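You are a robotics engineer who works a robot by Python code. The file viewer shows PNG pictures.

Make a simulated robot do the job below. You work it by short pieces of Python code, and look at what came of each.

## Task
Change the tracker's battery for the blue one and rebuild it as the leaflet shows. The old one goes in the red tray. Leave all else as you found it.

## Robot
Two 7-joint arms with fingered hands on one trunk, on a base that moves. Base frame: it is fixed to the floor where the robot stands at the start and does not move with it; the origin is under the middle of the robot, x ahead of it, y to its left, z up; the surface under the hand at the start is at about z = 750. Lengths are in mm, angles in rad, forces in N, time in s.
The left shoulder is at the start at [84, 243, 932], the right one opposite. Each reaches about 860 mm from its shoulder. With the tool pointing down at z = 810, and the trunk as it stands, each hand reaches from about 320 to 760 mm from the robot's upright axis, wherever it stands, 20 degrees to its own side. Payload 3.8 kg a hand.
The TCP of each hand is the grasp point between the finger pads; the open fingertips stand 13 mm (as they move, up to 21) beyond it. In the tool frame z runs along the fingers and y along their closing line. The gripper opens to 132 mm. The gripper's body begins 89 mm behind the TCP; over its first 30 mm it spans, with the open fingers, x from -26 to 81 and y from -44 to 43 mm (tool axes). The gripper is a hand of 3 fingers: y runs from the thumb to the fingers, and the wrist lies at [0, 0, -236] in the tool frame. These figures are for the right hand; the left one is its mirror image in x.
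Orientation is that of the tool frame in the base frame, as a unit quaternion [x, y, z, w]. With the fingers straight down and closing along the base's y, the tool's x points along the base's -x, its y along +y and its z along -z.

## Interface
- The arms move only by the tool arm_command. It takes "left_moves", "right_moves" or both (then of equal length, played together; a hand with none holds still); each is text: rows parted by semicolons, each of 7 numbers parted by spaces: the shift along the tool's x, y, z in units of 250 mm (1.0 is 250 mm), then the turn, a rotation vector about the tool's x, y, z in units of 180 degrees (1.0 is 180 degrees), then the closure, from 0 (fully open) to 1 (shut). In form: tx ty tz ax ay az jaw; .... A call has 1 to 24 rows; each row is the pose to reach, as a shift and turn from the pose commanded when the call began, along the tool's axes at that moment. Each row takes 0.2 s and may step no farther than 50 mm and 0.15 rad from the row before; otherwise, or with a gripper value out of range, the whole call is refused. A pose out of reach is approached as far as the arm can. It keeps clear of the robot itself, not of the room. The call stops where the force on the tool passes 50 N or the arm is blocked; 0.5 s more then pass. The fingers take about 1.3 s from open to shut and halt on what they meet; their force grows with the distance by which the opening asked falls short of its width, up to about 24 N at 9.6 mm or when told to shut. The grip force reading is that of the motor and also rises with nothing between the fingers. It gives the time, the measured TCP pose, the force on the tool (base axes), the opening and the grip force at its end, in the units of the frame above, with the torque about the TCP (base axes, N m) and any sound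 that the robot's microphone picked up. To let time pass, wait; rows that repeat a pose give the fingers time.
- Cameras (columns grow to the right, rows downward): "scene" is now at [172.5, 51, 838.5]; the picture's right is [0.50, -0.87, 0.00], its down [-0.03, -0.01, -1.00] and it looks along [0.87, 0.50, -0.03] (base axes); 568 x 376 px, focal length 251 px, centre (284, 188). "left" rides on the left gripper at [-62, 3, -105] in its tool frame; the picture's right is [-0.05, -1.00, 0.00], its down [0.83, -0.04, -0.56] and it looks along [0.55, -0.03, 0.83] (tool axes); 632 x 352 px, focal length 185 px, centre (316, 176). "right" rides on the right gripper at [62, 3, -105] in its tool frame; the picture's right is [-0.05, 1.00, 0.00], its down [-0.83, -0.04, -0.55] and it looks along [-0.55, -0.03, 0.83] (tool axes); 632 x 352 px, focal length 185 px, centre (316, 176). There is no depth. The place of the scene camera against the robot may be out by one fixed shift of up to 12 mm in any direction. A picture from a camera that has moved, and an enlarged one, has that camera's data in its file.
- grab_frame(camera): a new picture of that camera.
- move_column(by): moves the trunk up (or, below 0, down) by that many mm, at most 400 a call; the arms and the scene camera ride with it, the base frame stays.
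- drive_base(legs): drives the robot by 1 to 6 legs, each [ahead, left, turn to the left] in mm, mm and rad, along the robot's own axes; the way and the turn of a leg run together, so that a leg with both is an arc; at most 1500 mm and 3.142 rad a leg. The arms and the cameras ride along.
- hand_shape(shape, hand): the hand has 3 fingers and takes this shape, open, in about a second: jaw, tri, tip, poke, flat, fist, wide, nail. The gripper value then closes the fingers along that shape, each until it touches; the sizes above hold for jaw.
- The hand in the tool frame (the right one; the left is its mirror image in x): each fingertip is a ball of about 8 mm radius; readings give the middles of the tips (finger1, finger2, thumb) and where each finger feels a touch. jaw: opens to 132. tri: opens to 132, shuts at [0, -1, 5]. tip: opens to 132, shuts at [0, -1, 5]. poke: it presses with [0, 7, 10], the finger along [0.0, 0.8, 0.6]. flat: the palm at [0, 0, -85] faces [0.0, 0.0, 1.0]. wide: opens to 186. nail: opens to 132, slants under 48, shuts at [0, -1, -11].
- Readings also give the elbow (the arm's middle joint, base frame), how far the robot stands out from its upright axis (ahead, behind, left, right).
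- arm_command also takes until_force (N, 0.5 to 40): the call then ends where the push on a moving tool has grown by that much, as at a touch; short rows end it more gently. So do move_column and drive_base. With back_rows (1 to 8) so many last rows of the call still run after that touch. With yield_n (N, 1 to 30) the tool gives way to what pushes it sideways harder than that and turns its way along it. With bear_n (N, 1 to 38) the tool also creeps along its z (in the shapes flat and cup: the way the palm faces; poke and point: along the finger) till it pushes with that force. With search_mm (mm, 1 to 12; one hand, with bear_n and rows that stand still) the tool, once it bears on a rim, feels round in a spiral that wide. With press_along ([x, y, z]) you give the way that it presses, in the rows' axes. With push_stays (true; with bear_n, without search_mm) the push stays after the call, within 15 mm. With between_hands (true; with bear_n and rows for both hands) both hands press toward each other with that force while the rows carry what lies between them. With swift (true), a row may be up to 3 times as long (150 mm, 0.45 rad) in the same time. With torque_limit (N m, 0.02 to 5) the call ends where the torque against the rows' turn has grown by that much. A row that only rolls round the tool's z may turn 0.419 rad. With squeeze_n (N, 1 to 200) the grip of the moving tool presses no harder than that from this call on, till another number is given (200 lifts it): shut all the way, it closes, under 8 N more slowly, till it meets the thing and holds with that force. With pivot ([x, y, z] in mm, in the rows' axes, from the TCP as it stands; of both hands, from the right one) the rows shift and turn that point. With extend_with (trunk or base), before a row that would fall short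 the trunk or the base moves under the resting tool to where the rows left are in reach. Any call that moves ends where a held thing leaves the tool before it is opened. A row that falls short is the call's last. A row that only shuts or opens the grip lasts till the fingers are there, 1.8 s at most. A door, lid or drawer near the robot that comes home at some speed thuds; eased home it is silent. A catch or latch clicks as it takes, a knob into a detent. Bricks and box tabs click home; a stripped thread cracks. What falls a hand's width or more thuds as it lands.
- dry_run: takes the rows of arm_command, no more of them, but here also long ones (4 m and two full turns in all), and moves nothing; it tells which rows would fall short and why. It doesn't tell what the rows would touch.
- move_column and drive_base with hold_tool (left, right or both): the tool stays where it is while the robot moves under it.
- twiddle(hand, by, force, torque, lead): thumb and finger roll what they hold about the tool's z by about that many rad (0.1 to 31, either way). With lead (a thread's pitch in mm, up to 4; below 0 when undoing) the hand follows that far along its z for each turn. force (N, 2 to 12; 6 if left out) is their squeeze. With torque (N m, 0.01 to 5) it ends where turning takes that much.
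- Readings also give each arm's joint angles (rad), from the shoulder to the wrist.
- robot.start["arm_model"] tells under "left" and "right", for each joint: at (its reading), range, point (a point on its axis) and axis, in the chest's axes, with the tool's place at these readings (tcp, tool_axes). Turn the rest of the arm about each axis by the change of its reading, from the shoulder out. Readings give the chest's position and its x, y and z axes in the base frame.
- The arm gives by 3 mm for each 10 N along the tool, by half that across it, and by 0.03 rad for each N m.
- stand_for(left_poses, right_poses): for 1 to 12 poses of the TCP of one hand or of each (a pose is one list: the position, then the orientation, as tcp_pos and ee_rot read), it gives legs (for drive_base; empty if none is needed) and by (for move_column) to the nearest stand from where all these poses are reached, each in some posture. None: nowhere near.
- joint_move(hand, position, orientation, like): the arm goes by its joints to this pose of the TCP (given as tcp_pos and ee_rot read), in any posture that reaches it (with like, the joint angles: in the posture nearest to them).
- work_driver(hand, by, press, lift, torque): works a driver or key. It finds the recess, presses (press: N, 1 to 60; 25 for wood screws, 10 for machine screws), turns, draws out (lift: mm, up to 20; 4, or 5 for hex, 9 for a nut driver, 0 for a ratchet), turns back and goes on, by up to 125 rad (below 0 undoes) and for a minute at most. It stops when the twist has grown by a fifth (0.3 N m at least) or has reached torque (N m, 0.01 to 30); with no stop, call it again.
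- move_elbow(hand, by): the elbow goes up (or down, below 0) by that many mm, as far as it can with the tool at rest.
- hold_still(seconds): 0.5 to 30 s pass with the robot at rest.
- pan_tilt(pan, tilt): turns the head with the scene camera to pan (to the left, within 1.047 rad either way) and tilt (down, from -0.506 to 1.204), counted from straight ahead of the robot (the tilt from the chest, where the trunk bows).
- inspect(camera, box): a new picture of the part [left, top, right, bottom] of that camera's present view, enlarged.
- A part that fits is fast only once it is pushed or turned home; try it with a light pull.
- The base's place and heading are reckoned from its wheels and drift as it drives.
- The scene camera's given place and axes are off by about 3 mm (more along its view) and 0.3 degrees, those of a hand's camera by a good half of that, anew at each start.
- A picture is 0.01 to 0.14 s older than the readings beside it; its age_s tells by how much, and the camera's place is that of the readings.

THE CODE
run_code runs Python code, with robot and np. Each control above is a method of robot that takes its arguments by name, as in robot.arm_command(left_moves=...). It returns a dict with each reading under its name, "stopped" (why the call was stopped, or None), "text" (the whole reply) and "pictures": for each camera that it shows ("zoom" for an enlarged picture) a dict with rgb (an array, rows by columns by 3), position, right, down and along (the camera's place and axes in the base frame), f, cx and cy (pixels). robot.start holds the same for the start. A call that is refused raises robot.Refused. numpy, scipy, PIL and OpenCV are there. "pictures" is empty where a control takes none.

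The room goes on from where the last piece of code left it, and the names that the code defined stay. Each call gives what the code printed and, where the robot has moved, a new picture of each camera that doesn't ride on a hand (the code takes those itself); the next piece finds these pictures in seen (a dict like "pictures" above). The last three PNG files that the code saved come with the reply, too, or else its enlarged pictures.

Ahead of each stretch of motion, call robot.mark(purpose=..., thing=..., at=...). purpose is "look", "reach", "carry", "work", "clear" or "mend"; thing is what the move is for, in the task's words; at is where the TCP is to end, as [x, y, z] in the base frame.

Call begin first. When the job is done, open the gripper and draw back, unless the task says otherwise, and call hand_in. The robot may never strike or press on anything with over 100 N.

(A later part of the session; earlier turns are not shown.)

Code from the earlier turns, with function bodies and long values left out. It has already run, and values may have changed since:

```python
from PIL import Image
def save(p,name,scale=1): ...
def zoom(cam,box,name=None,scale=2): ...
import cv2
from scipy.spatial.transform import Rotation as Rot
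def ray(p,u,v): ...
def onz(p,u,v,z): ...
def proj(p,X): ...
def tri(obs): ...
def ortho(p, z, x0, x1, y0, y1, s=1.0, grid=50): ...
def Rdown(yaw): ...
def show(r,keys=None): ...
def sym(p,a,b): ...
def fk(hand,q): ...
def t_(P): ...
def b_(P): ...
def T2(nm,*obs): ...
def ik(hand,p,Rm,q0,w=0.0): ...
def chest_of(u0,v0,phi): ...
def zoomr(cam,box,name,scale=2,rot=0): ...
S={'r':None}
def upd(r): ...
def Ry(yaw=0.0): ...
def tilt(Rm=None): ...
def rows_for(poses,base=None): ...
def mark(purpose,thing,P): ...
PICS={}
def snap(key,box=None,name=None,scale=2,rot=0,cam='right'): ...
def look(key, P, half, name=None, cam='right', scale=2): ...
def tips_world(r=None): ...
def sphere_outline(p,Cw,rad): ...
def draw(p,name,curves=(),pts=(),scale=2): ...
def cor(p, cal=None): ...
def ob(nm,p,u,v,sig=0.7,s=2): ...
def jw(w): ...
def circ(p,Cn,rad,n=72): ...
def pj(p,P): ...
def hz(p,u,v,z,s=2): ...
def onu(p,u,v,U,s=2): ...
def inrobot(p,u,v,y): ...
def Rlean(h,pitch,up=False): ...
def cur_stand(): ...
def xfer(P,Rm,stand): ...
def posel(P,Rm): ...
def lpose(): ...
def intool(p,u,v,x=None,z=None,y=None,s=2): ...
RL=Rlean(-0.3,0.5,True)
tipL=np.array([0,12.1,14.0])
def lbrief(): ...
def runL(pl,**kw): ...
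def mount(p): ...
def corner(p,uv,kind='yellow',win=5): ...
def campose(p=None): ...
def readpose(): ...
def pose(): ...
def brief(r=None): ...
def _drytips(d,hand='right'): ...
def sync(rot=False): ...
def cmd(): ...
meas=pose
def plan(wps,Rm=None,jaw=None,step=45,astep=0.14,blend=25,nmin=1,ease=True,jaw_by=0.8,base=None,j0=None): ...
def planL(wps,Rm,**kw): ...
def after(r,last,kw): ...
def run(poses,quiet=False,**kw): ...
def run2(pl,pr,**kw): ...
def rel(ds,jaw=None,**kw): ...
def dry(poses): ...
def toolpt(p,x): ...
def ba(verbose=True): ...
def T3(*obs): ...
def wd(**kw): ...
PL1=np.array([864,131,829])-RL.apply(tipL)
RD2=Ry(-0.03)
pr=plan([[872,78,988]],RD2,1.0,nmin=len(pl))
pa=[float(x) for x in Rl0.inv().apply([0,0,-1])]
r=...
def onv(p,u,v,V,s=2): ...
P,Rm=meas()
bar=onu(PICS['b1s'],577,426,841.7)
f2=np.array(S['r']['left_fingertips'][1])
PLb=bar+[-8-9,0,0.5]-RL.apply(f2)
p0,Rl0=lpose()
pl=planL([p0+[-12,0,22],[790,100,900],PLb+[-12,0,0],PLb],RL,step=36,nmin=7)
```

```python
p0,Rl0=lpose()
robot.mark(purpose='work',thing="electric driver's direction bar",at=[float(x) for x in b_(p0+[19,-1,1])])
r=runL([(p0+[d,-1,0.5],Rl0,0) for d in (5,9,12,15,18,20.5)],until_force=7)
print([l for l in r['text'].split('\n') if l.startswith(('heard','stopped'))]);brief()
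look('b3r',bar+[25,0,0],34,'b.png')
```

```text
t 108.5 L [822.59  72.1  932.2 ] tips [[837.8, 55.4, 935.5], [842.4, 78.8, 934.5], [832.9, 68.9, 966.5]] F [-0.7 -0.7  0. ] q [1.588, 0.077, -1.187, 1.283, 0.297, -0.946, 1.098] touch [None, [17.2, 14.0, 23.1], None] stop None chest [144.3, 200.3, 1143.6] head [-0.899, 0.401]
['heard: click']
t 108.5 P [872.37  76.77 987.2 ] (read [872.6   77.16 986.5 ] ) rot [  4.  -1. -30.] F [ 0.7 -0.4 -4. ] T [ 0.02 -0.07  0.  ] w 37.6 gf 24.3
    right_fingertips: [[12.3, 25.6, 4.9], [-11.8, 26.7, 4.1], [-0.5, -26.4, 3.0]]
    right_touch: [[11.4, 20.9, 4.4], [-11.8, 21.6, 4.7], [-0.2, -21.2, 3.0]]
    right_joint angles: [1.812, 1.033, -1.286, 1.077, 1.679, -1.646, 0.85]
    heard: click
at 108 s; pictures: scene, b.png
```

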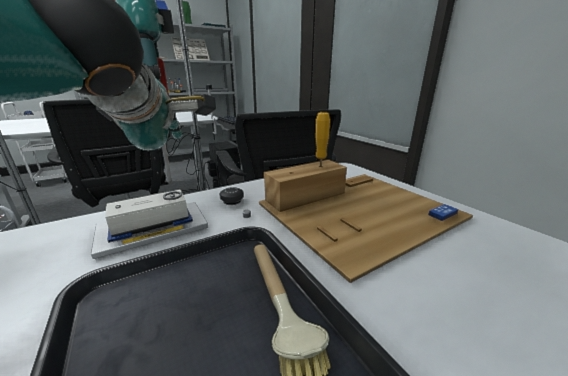

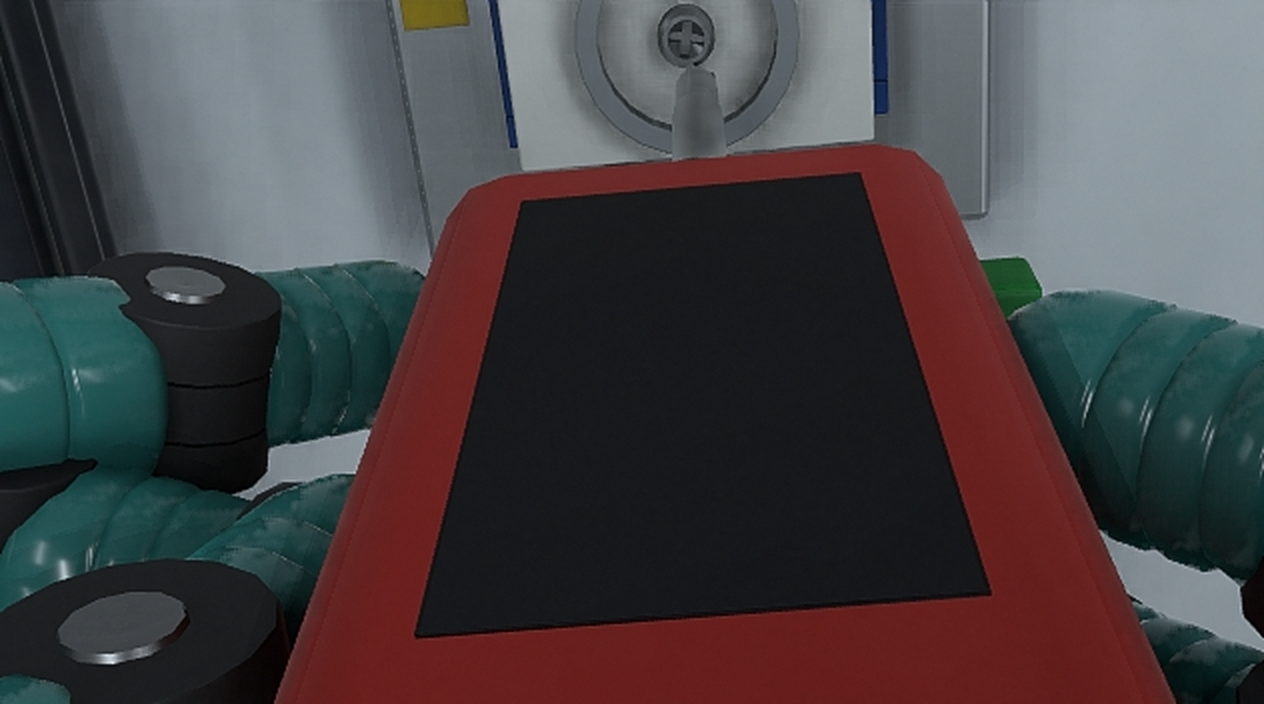

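```python
mark('reach','right screw',[871.3,77.3,974])
p0,Rl0=lpose();RLp=Rlean(-0.25,0.55,True)
pl=planL([p0+[-35,8,0],[680,270,905]],RLp,step=42,nmin=7)
pr=plan([[871.3,77.3,975]],RD2,1.0,nmin=len(pl))
run2(pl,pr)
look('e1z',[871.5,77.7,818],22,'b.png');p=look('e1s',[871.5,77.7,825],22,'c.png',cam='scene')
```

```text
t 110.8 L [675.46 270.45 904.8 ] tips [[691.6, 254.4, 907.2], [695.7, 277.5, 907.0], [686.5, 267.7, 939.4]] F [-0.4  0.6  0.7] q [1.281, 0.744, -1.19, 2.143, 0.243, -1.119, 1.178] touch None stop None chest [144.1, 200.1, 1144.2] head [-0.899, 0.401]
t 110.8 P [870.77  76.92 975.66] (read [870.93  77.26 976.4 ] ) rot [  3.  -0. -30.] F [-0.5 -0.1 -3. ] T [-0.05 -0.   -0.02] w 37.6 gf 24.1
    right_fingertips: [[12.3, 25.6, 4.9], [-11.8, 26.7, 4.1], [-0.5, -26.4, 3.0]]
    right_touch: [[10.4, 21.4, 4.8], [-12.1, 21.8, 5.7], [-0.3, -21.6, 2.7]]
    right_joint angles: [1.787, 1.033, -1.288, 1.087, 1.676, -1.627, 0.855]
    cmd [871.3  77.3 975. ] meas-cmd [-0.53 -0.38  0.66]
at 111 s; pictures: scene, b.png, c.png
```

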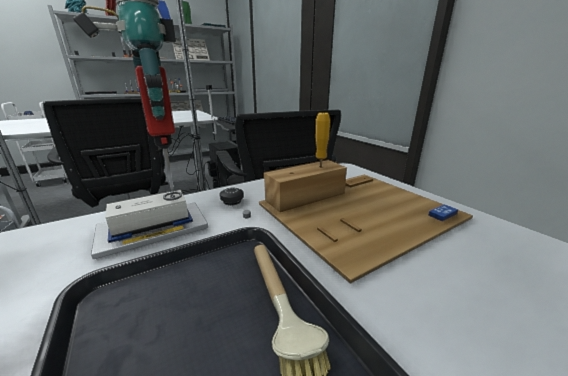

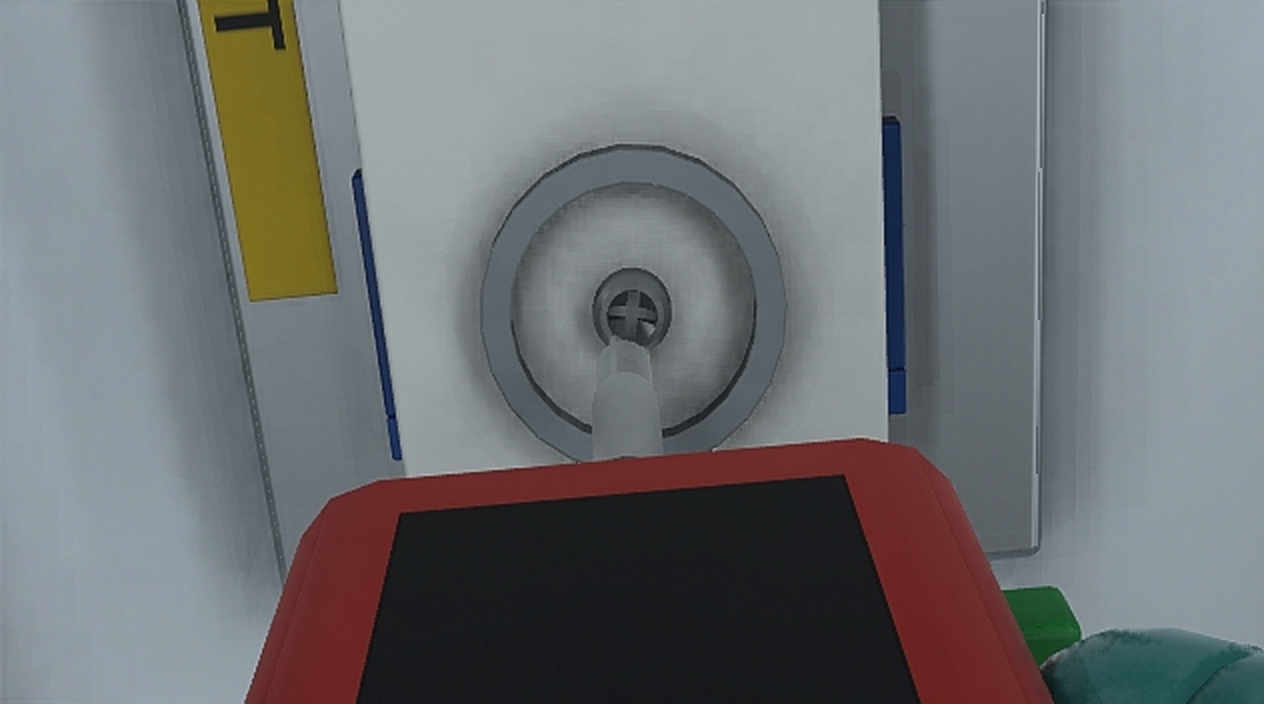

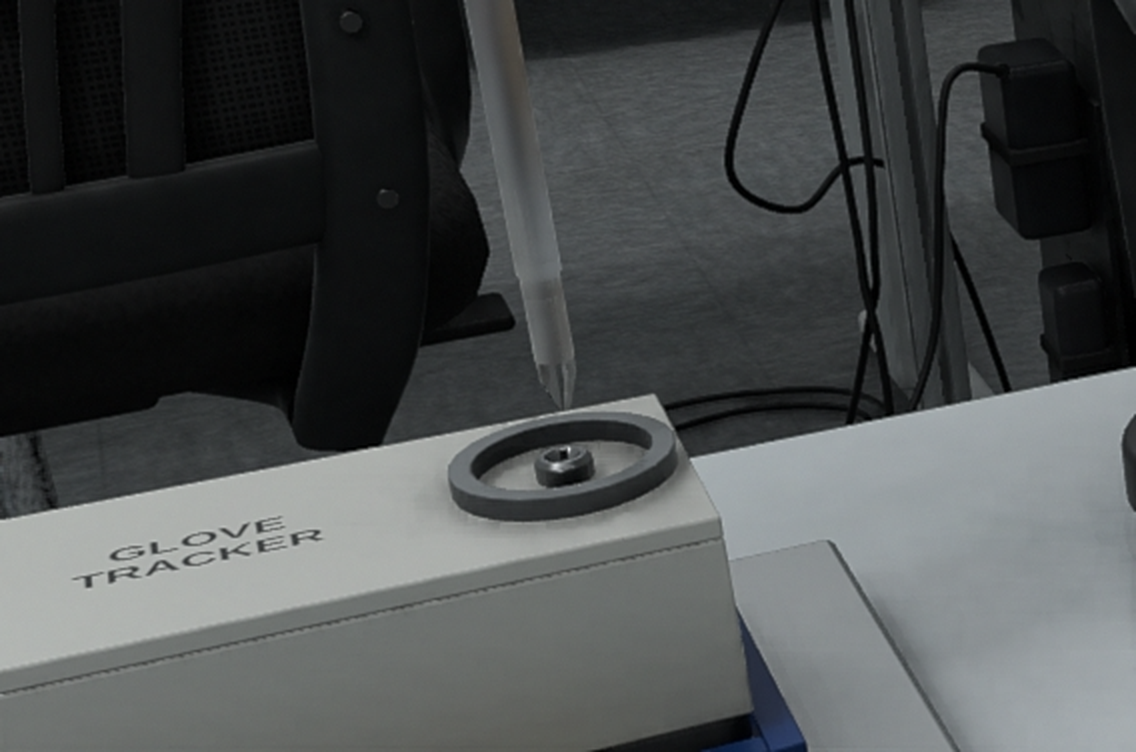

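```python
rel([[0.7,1.0,-2]],quiet=True)
mark('work','right screw, undone',cmd()[0])
r=wd(by=-100,press=10,lift=4)
look('e2z',[871.5,77.7,822],22,'b.png');p=look('e2s',[871.5,77.7,825],22,'c.png',cam='scene')
```

```text
t 134.4 P [869.67  78.47 966.72] (read [869.14  78.47 967.5 ] ) rot [  1. -16. -30.] F [-0.3 -0.1 -2.9] T [0.02 0.02 0.  ] w 37.7 gf 23.9
    right_fingertips: [[12.3, 25.6, 4.9], [-12.6, 26.4, 4.4], [-0.5, -26.4, 3.0]]
    right_touch: [[10.7, 22.0, 4.8], [-12.0, 21.3, 5.0], [0.0, -22.0, 3.3]]
    right_joint angles: [1.761, 1.038, -1.271, 1.126, 1.648, -1.607, 0.883]
    turned: 0.0
    stopped: it comes no further out
    cmd [869.89  79.31 966.3 ] [ -0.21 -16.76 -31.05]
at 134 s; pictures: scene, b.png, c.png
```

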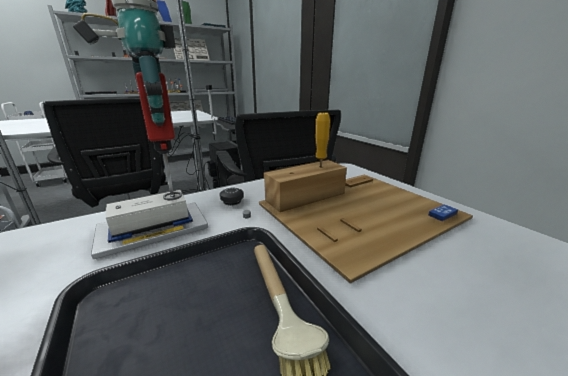

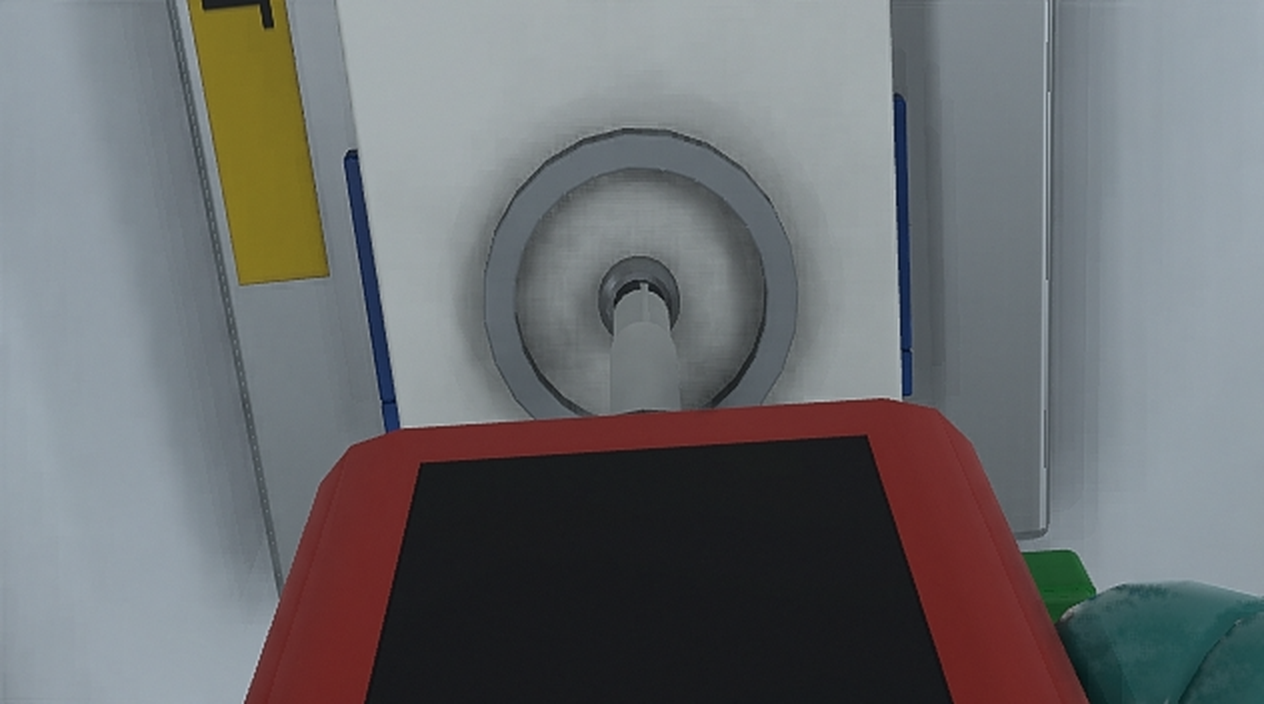

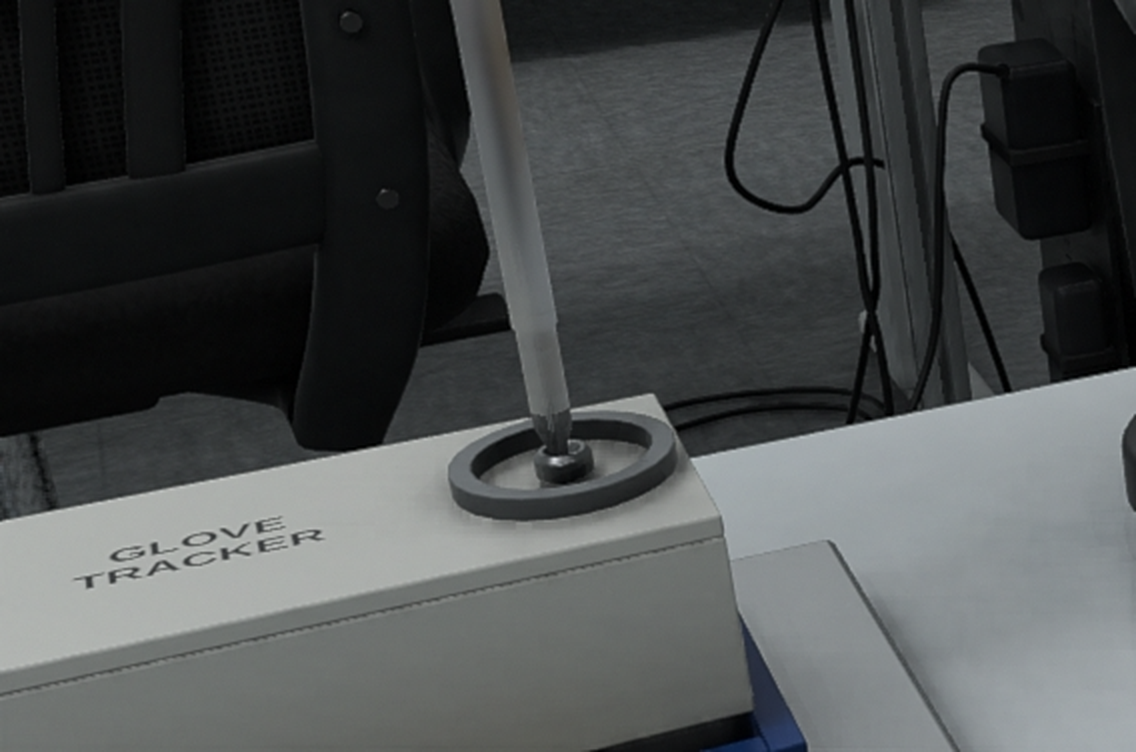

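```python
mark('work','right screw, undone',cmd()[0]+[0,0,6])
r=rel([[0,0,0]]*12,bear_n=13)
look('e3z',[871.5,77.7,822],22,'b.png');p=look('e3s',[871.5,77.7,825],22,'c.png',cam='scene')
```

```text
t 137.0 P [870.31  79.93 967.26] (read [870.41  80.13 967.6 ] ) rot [  3. -21. -31.] F [-0.8 -0.5  9.7] T [-0.02  0.07 -0.01] w 37.7 gf 23.8
    right_mean force: [-0.32, -0.4, 9.6]
    right_fingertips: [[12.3, 25.6, 4.9], [-12.6, 26.4, 4.4], [-0.5, -26.4, 3.0]]
    right_touch: [[10.8, 21.1, 4.4], [-12.3, 21.1, 5.3], [-0.2, -21.4, 3.5]]
    right_joint angles: [1.759, 1.033, -1.265, 1.119, 1.642, -1.606, 0.881]
    cmd [870.61  79.33 959.57] meas-cmd [-0.3   0.6   7.68]
at 138 s; pictures: scene, b.png, c.png
```

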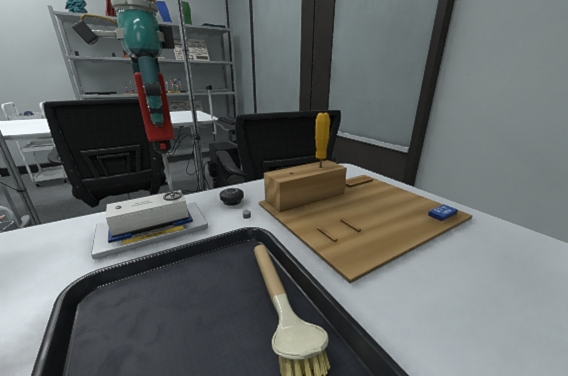

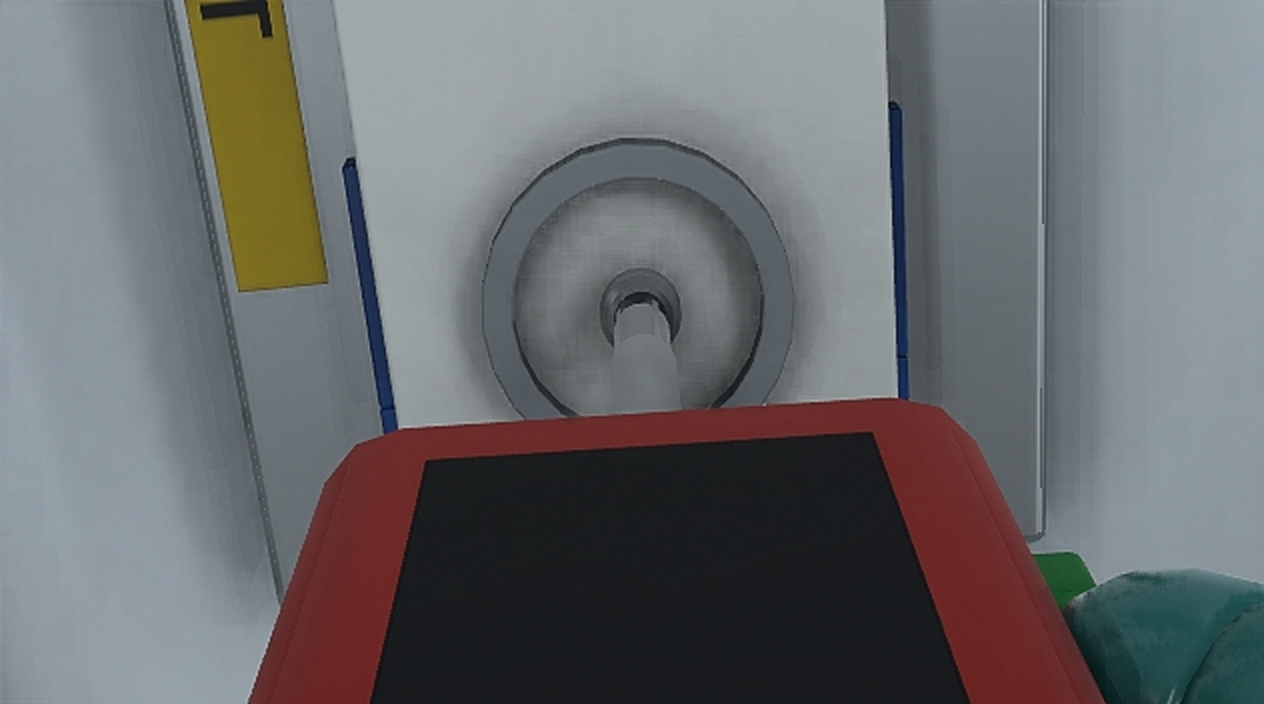

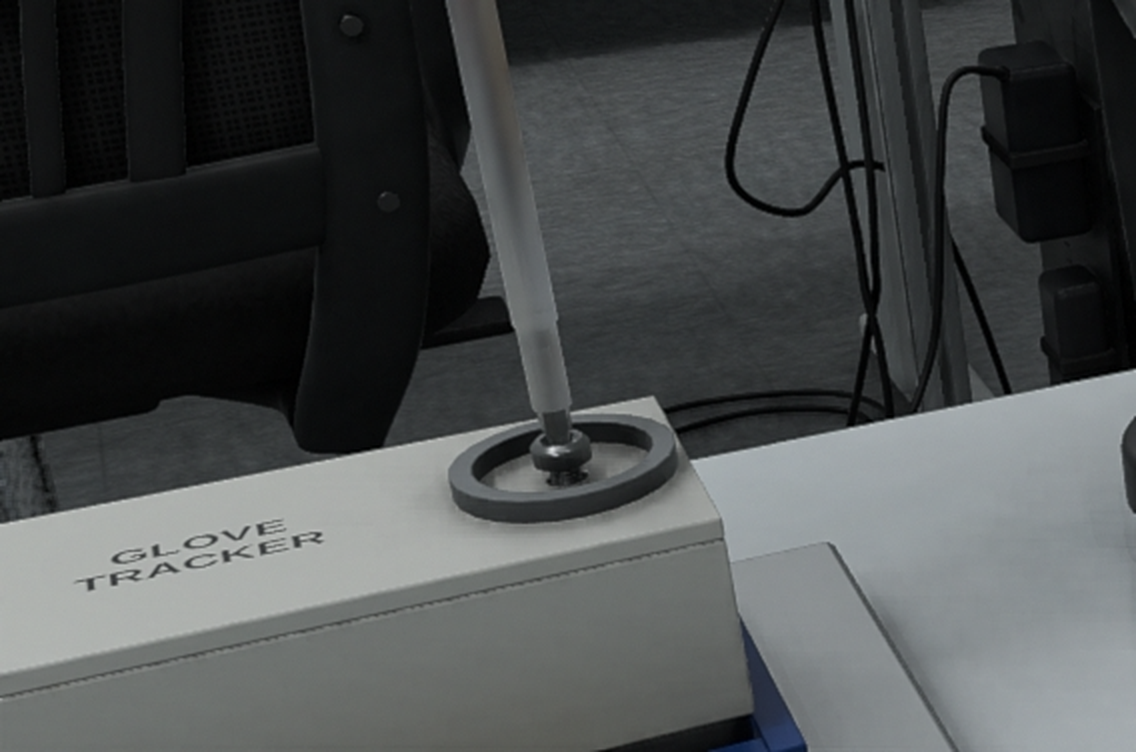

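```python
def relq(n,**kw):
    # rows that stand still; no re-sync (saves time while the motor runs)
    r=upd(robot.arm_command(right_moves='; '.join(['0 0 0 0 0 0 1']*n),**kw))
    print(r['t'],r['right_tcp_pos'],r['right_wrist_force'],r['right_ft_torque'],[l for l in r['text'].split('\n') if l.startswith(('heard','stopped'))]);return r
r=relq(14,bear_n=12)
p=look('e4s',[871.5,77.7,825],22,'c.png',cam='scene')
```

```text
144.6 [785.6, 382.3, 967.6] [-0.8, -0.2, 8.6] [-0.02, 0.01, -0.03] []
at 145 s; pictures: scene, c.png
```

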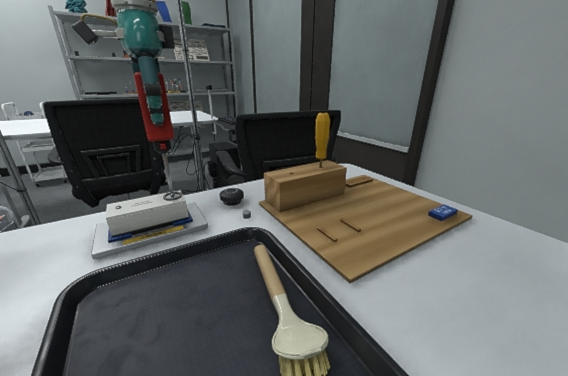

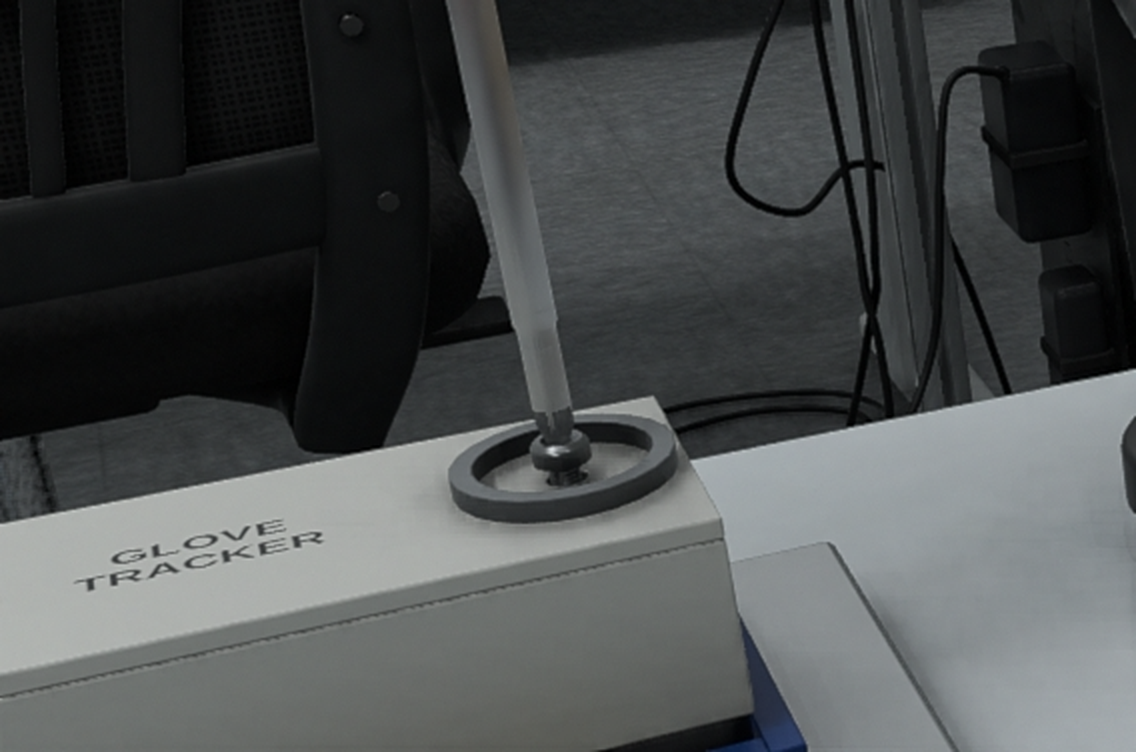

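```python
mark('carry','right screw, out of the cover',[870.4,79.5,976])
r=upd(robot.arm_command(right_moves='0 0 -0.016 0 0 0 1; 0 0 -0.030 0 0 0 1; 0 0 -0.036 0 0 0 1; 0 0 -0.044 0 0 0 1'));sync(True);brief();print(cmd()[0],tilt(cmd()[1])*1000)
p=look('e5s',[871.5,77.7,815],32,'c.png',cam='scene')
```

```text
t 146.1 P [870.77  77.95 972.77] (read [871.    77.45 972.2 ] ) rot [  2. -17. -30.] F [-0.3 -0.4 -3.1] T [-0.02 -0.02 -0.01] w 37.7 gf 24.0
    right_fingertips: [[12.3, 25.6, 4.9], [-11.9, 26.6, 5.6], [-0.5, -26.4, 3.0]]
    right_touch: [[10.5, 21.3, 5.3], [-11.4, 20.6, 5.0], [0.4, -21.2, 3.1]]
    right_joint angles: [1.766, 1.038, -1.26, 1.119, 1.644, -1.621, 0.878]
[870.53  79.1  971.57] [ -0.21 -16.76 -30.87]
at 146 s; pictures: scene, c.png
```

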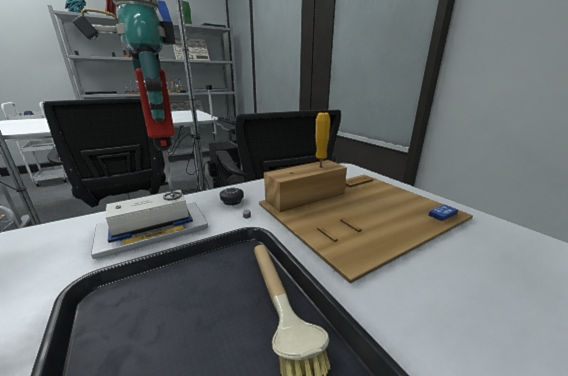

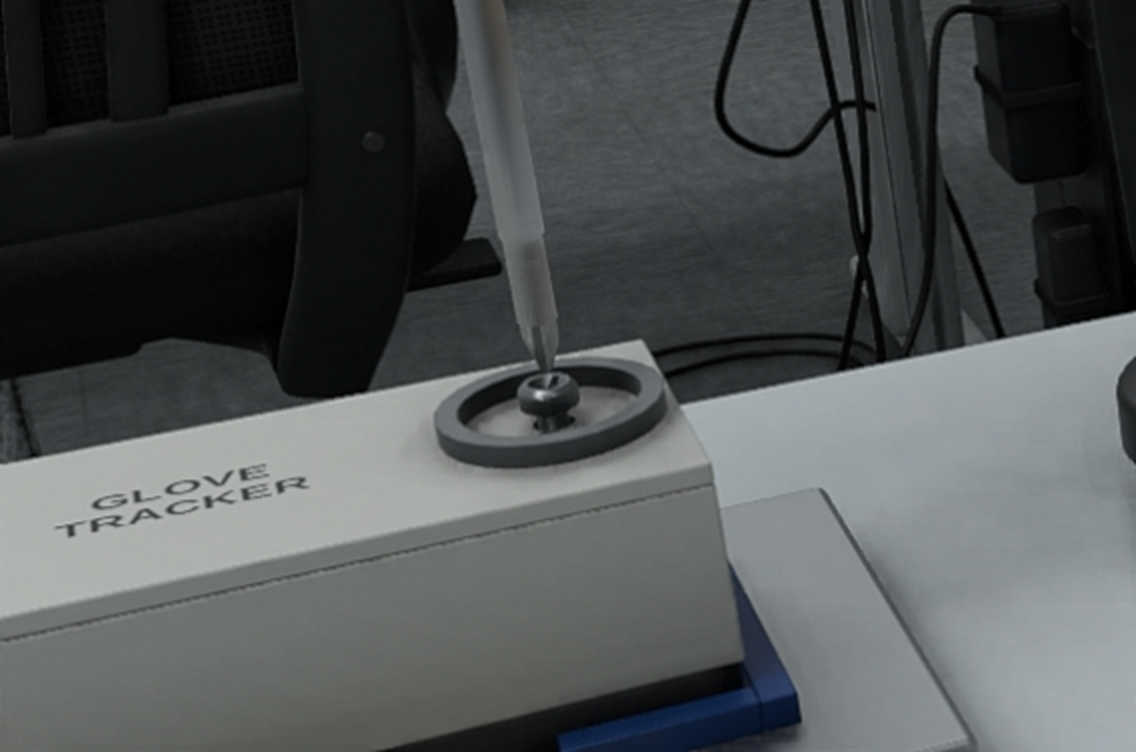

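```python
look('e5z',[871.5,77.7,820],12,'b.png')
im=[Image.fromarray(PICS[k]['rgb']) for k in ('d5s','e2s','e3s','e4s')]
W=Image.new('RGB',(4*330,480))
for i,m in enumerate(im): W.paste(m.crop((255,180,310,260)).resize((330,480),Image.LANCZOS),(330*i,0))
W.save('c.png')
```

```text
at 146 s; pictures: b.png, c.png
```

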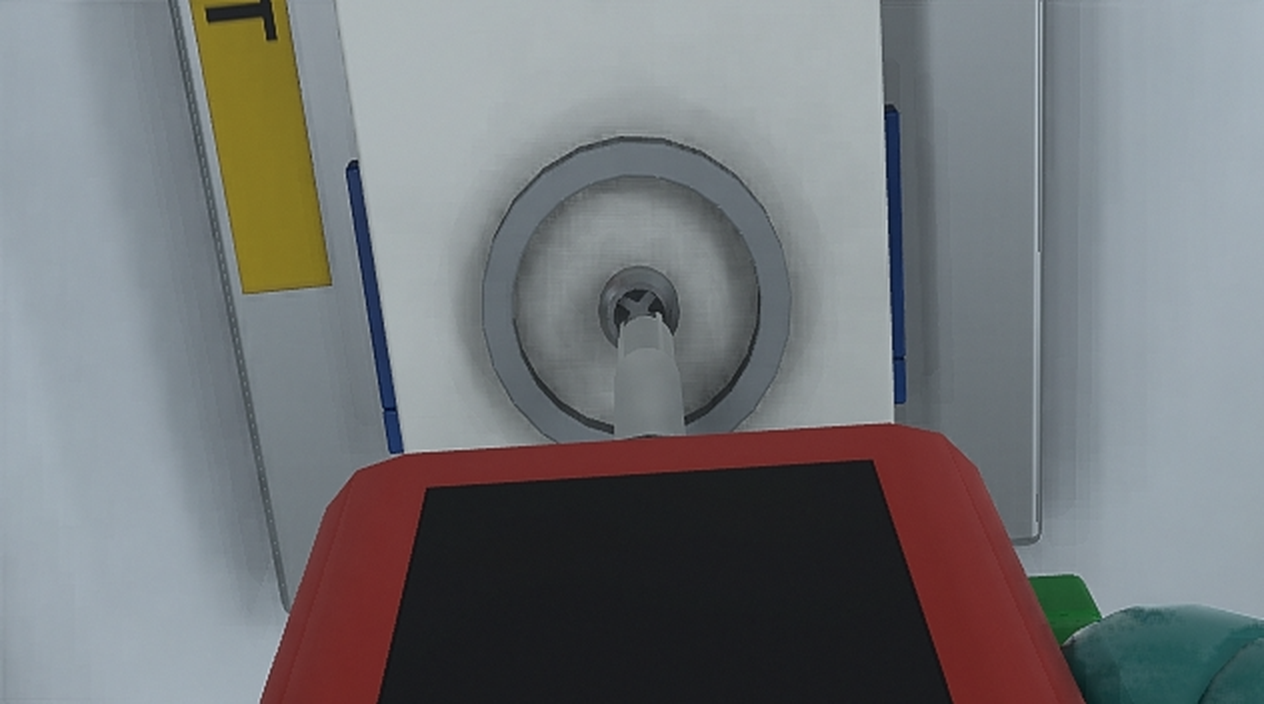

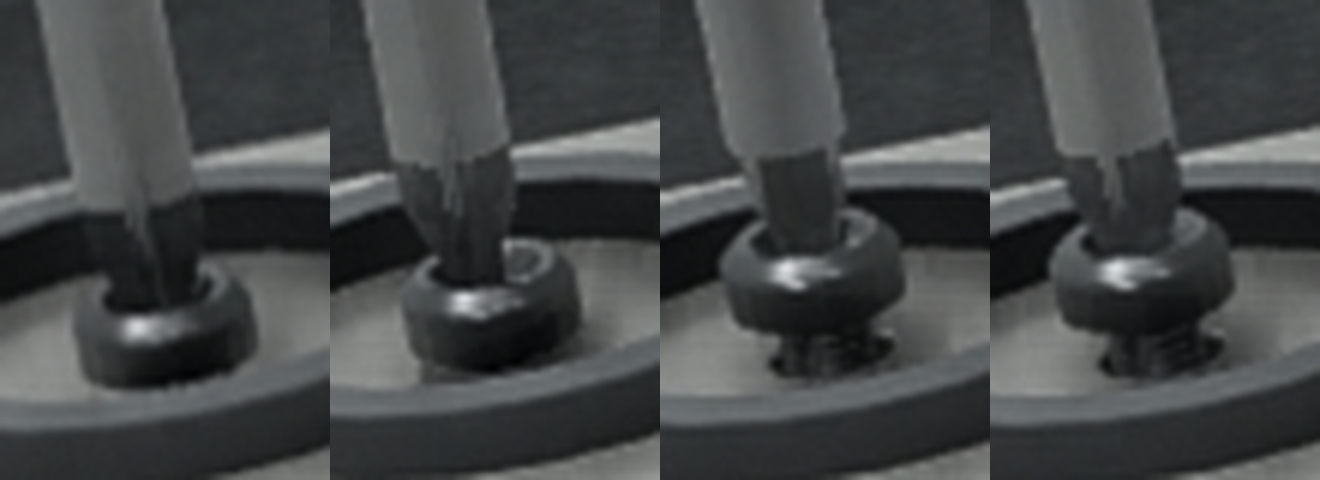

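```python
def top(p,Cn,half,s=20,grid=5,z=None):
    # top view round a table point: up = +u, left = +v
    z=Cn[2] if z is None else z;hu,hv=(half if np.ndim(half) else (half,half));nu,nv=int(2*hu*s),int(2*hv*s)
    us=Cn[0]+hu-(np.arange(nu)+.5)/s;vs=Cn[1]+hv-(np.arange(nv)+.5)/s;U,V=np.meshgrid(us,vs,indexing='ij')
    uv=pj(p,np.stack([U,V,np.full_like(U,z)],-1))-0.5
    im=cv2.remap(np.ascontiguousarray(p['rgb']),uv[...,0].astype('f4'),uv[...,1].astype('f4'),cv2.INTER_CUBIC)
    if grid:
        for u in np.arange(np.ceil((Cn[0]-hu)/grid)*grid,Cn[0]+hu,grid):
            y=int((Cn[0]+hu-u)*s);cv2.line(im,(0,y),(8,y),(255,255,0),1);cv2.putText(im,'%d'%u,(10,y+4),0,.4,(255,255,0),1)
        for v in np.arange(np.ceil((Cn[1]-hv)/grid)*grid,Cn[1]+hv,grid):
            x=int((Cn[1]+hv-v)*s);cv2.line(im,(x,0),(x,8),(255,255,0),1);cv2.putText(im,'%d'%v,(x-10,20),0,.4,(255,255,0),1)
    return im
pa=look('e5L',[870.4,170,814],10)
Image.fromarray(np.hstack([top(PICS['e5z'],[871.5,77.7,816.5],8,40),top(pa,[870.4,170,813.5],8,40)])).save('a.png')
```

```text
at 146 s; pictures: a.png
```

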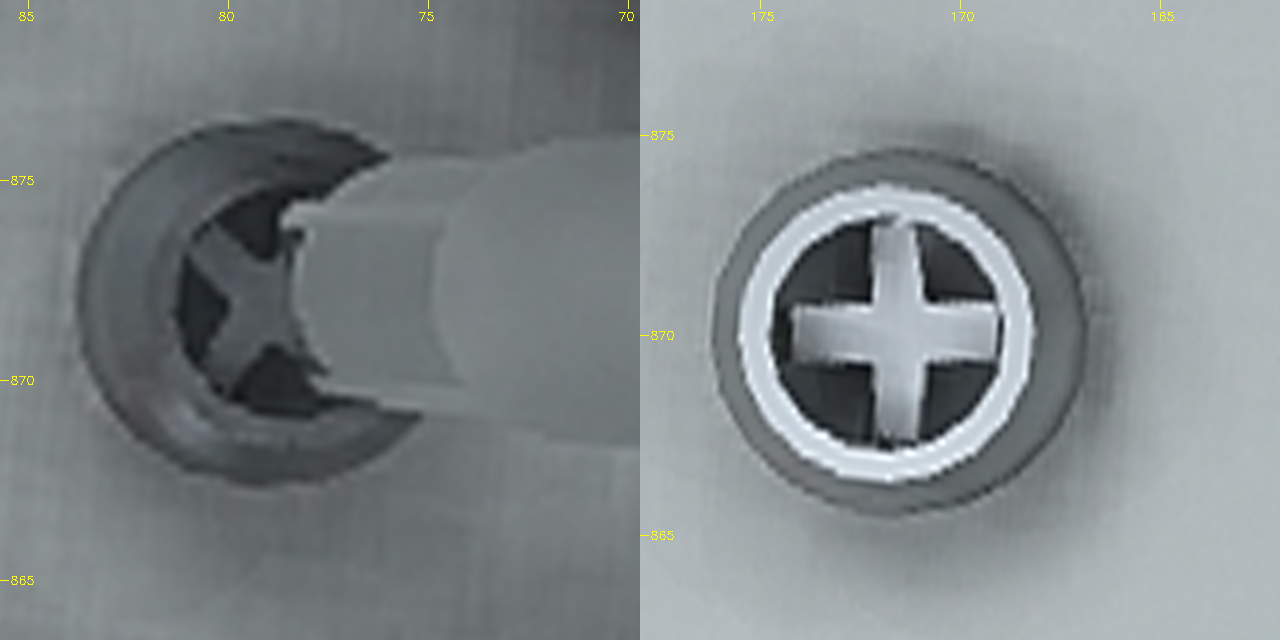

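```python
snap('e5f',[250,100,400,300],'a.png');snap('e5t',[100,40,260,215],'b.png',cam='scene')
print(T3((PICS['e5z'],640,317),(PICS['e5s'],545,372)))
```

```text
(array([871.97,  78.68, 819.9 ]), [0.42, 0.42])
at 146 s; pictures: a.png, b.png
```

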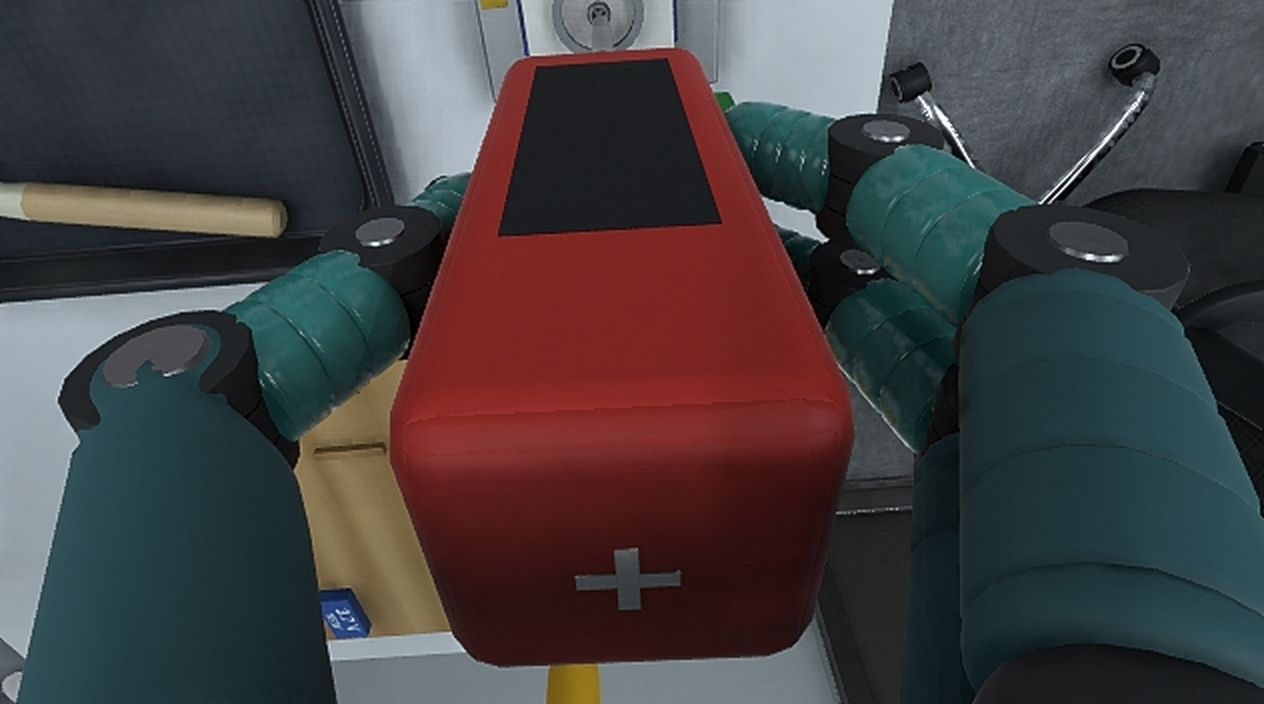

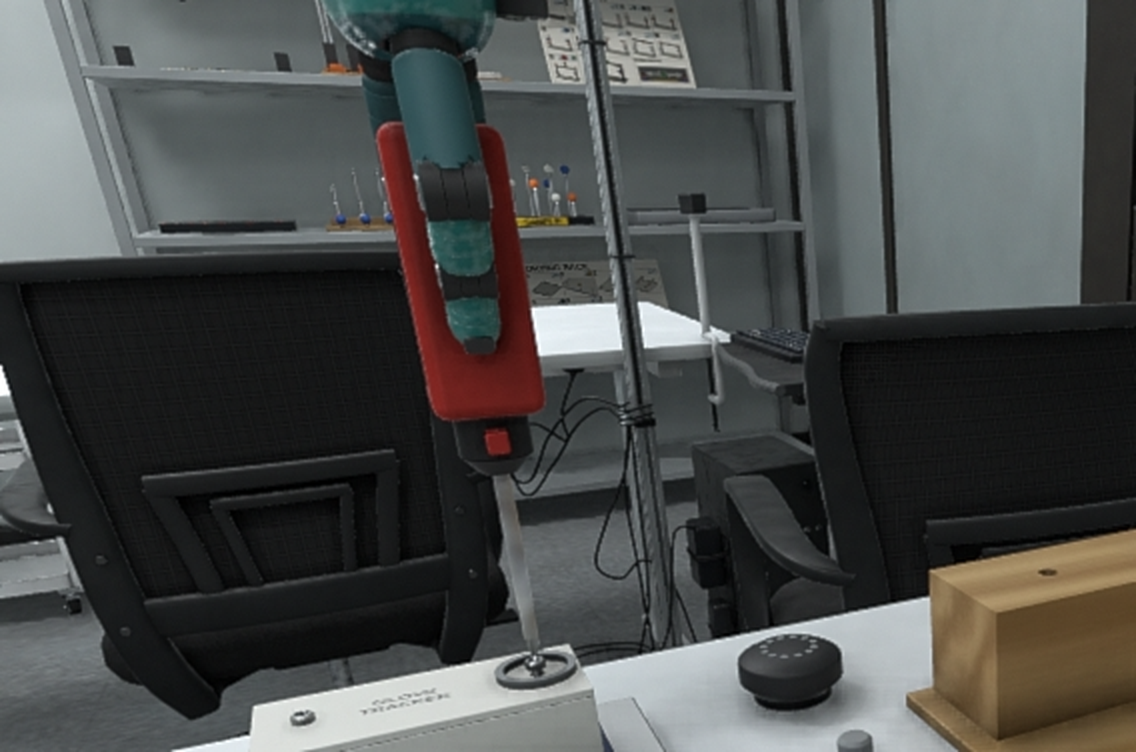

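```python
P,Rm=meas();tipw=T3((PICS['e5z'],640,317),(PICS['e5s'],545,372))[0];TIP=Rm.inv().apply(tipw-P)
topt=intool(PICS['e5f'],628,580,z=TIP[2]-223.2);print(TIP,topt)
def drvR(yaw):
    # hand orientation that stands the driver upright
    ax=(TIP-topt)/np.linalg.norm(TIP-topt);c=np.cross(ax,[0,0,1.]);return Ry(yaw)*Rot.from_rotvec(c)
RS=drvR(-0.031+0.645);print(tilt(RS)*1000)
scrL=np.array([870.0,170.4,813.6])
tg=scrL+[0,0,4.5]-RS.apply(TIP)
mark('reach','left screw',tg)
run(plan([cmd()[0]+[0,3,16],tg+[0,0,16],tg],RS,1.0,blend=15,step=30))
look('e6z',scrL+[0,0,4],12,'b.png');p=look('e6s',scrL+[0,0,10],12,'c.png',cam='scene')
```

```text
[  0.39  -1.43 152.87] [  0.67   0.91 -70.33]
[  4.41  -9.76 613.99]
t 147.8 P [870.87 169.95 969.41] (read [870.63 170.47 970.  ] ) rot [  6.  -6. 614.] F [ 0.1  0.1 -3.3] T [-0.01 -0.02 -0.05] w 37.8 gf 24.2
    right_fingertips: [[12.3, 25.6, 4.9], [-11.6, 26.4, 4.8], [-0.5, -26.4, 3.0]]
    right_touch: [[10.8, 20.7, 5.2], [-12.3, 20.9, 5.0], [0.0, -20.3, 2.8]]
    right_joint angles: [1.826, 0.766, -1.241, 0.855, 1.595, -1.644, 0.244]
    cmd [870.19 169.82 970.98] meas-cmd [ 0.68  0.12 -1.57]
at 148 s; pictures: scene, b.png, c.png
```

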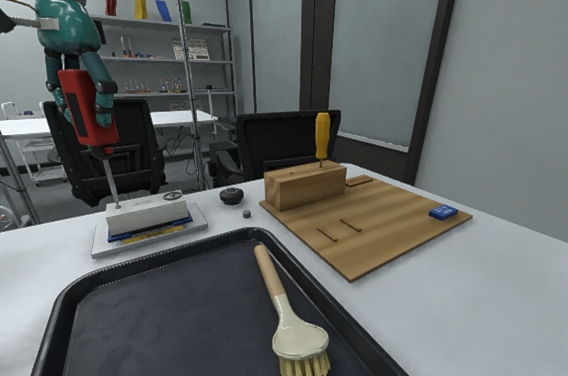

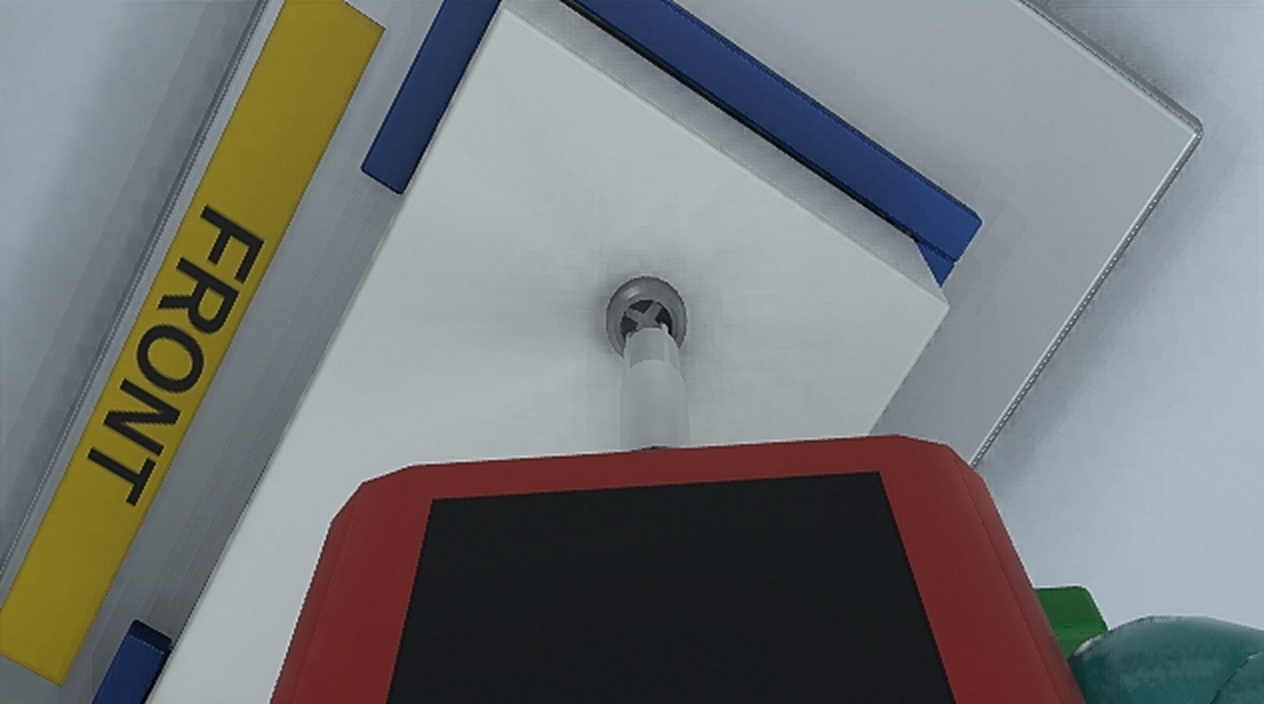

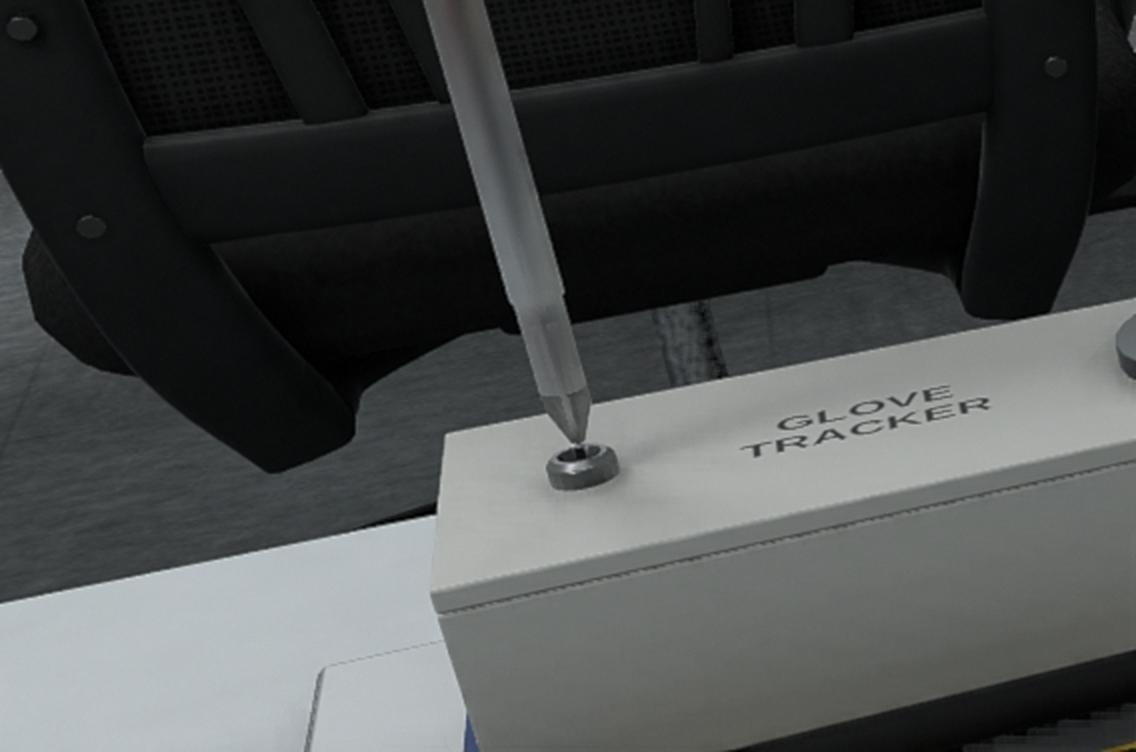

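```python
mark('work','left screw, undone',cmd()[0]+[0,0,-2])
r=upd(robot.arm_command(right_moves='0 0 0.008 0 0 0 1; '+'; '.join(['0 0 0.016 0 0 0 1']*21),bear_n=14))
print(r['t'],t_(r['right_tcp_pos']),r['right_wrist_force'],r['right_ft_torque'],[l for l in r['text'].split('\n') if l.startswith(('heard','stopped'))])
p=look('e7s',scrL+[0,0,10],12,'c.png',cam='scene');look('e7z',scrL+[0,0,4],12,'b.png')
```

```text
152.3 [870.46 170.86 966.6 ] [0.2, -0.7, 11.2] [-0.09, 0.05, -0.01] []
at 153 s; pictures: scene, c.png, b.png
```

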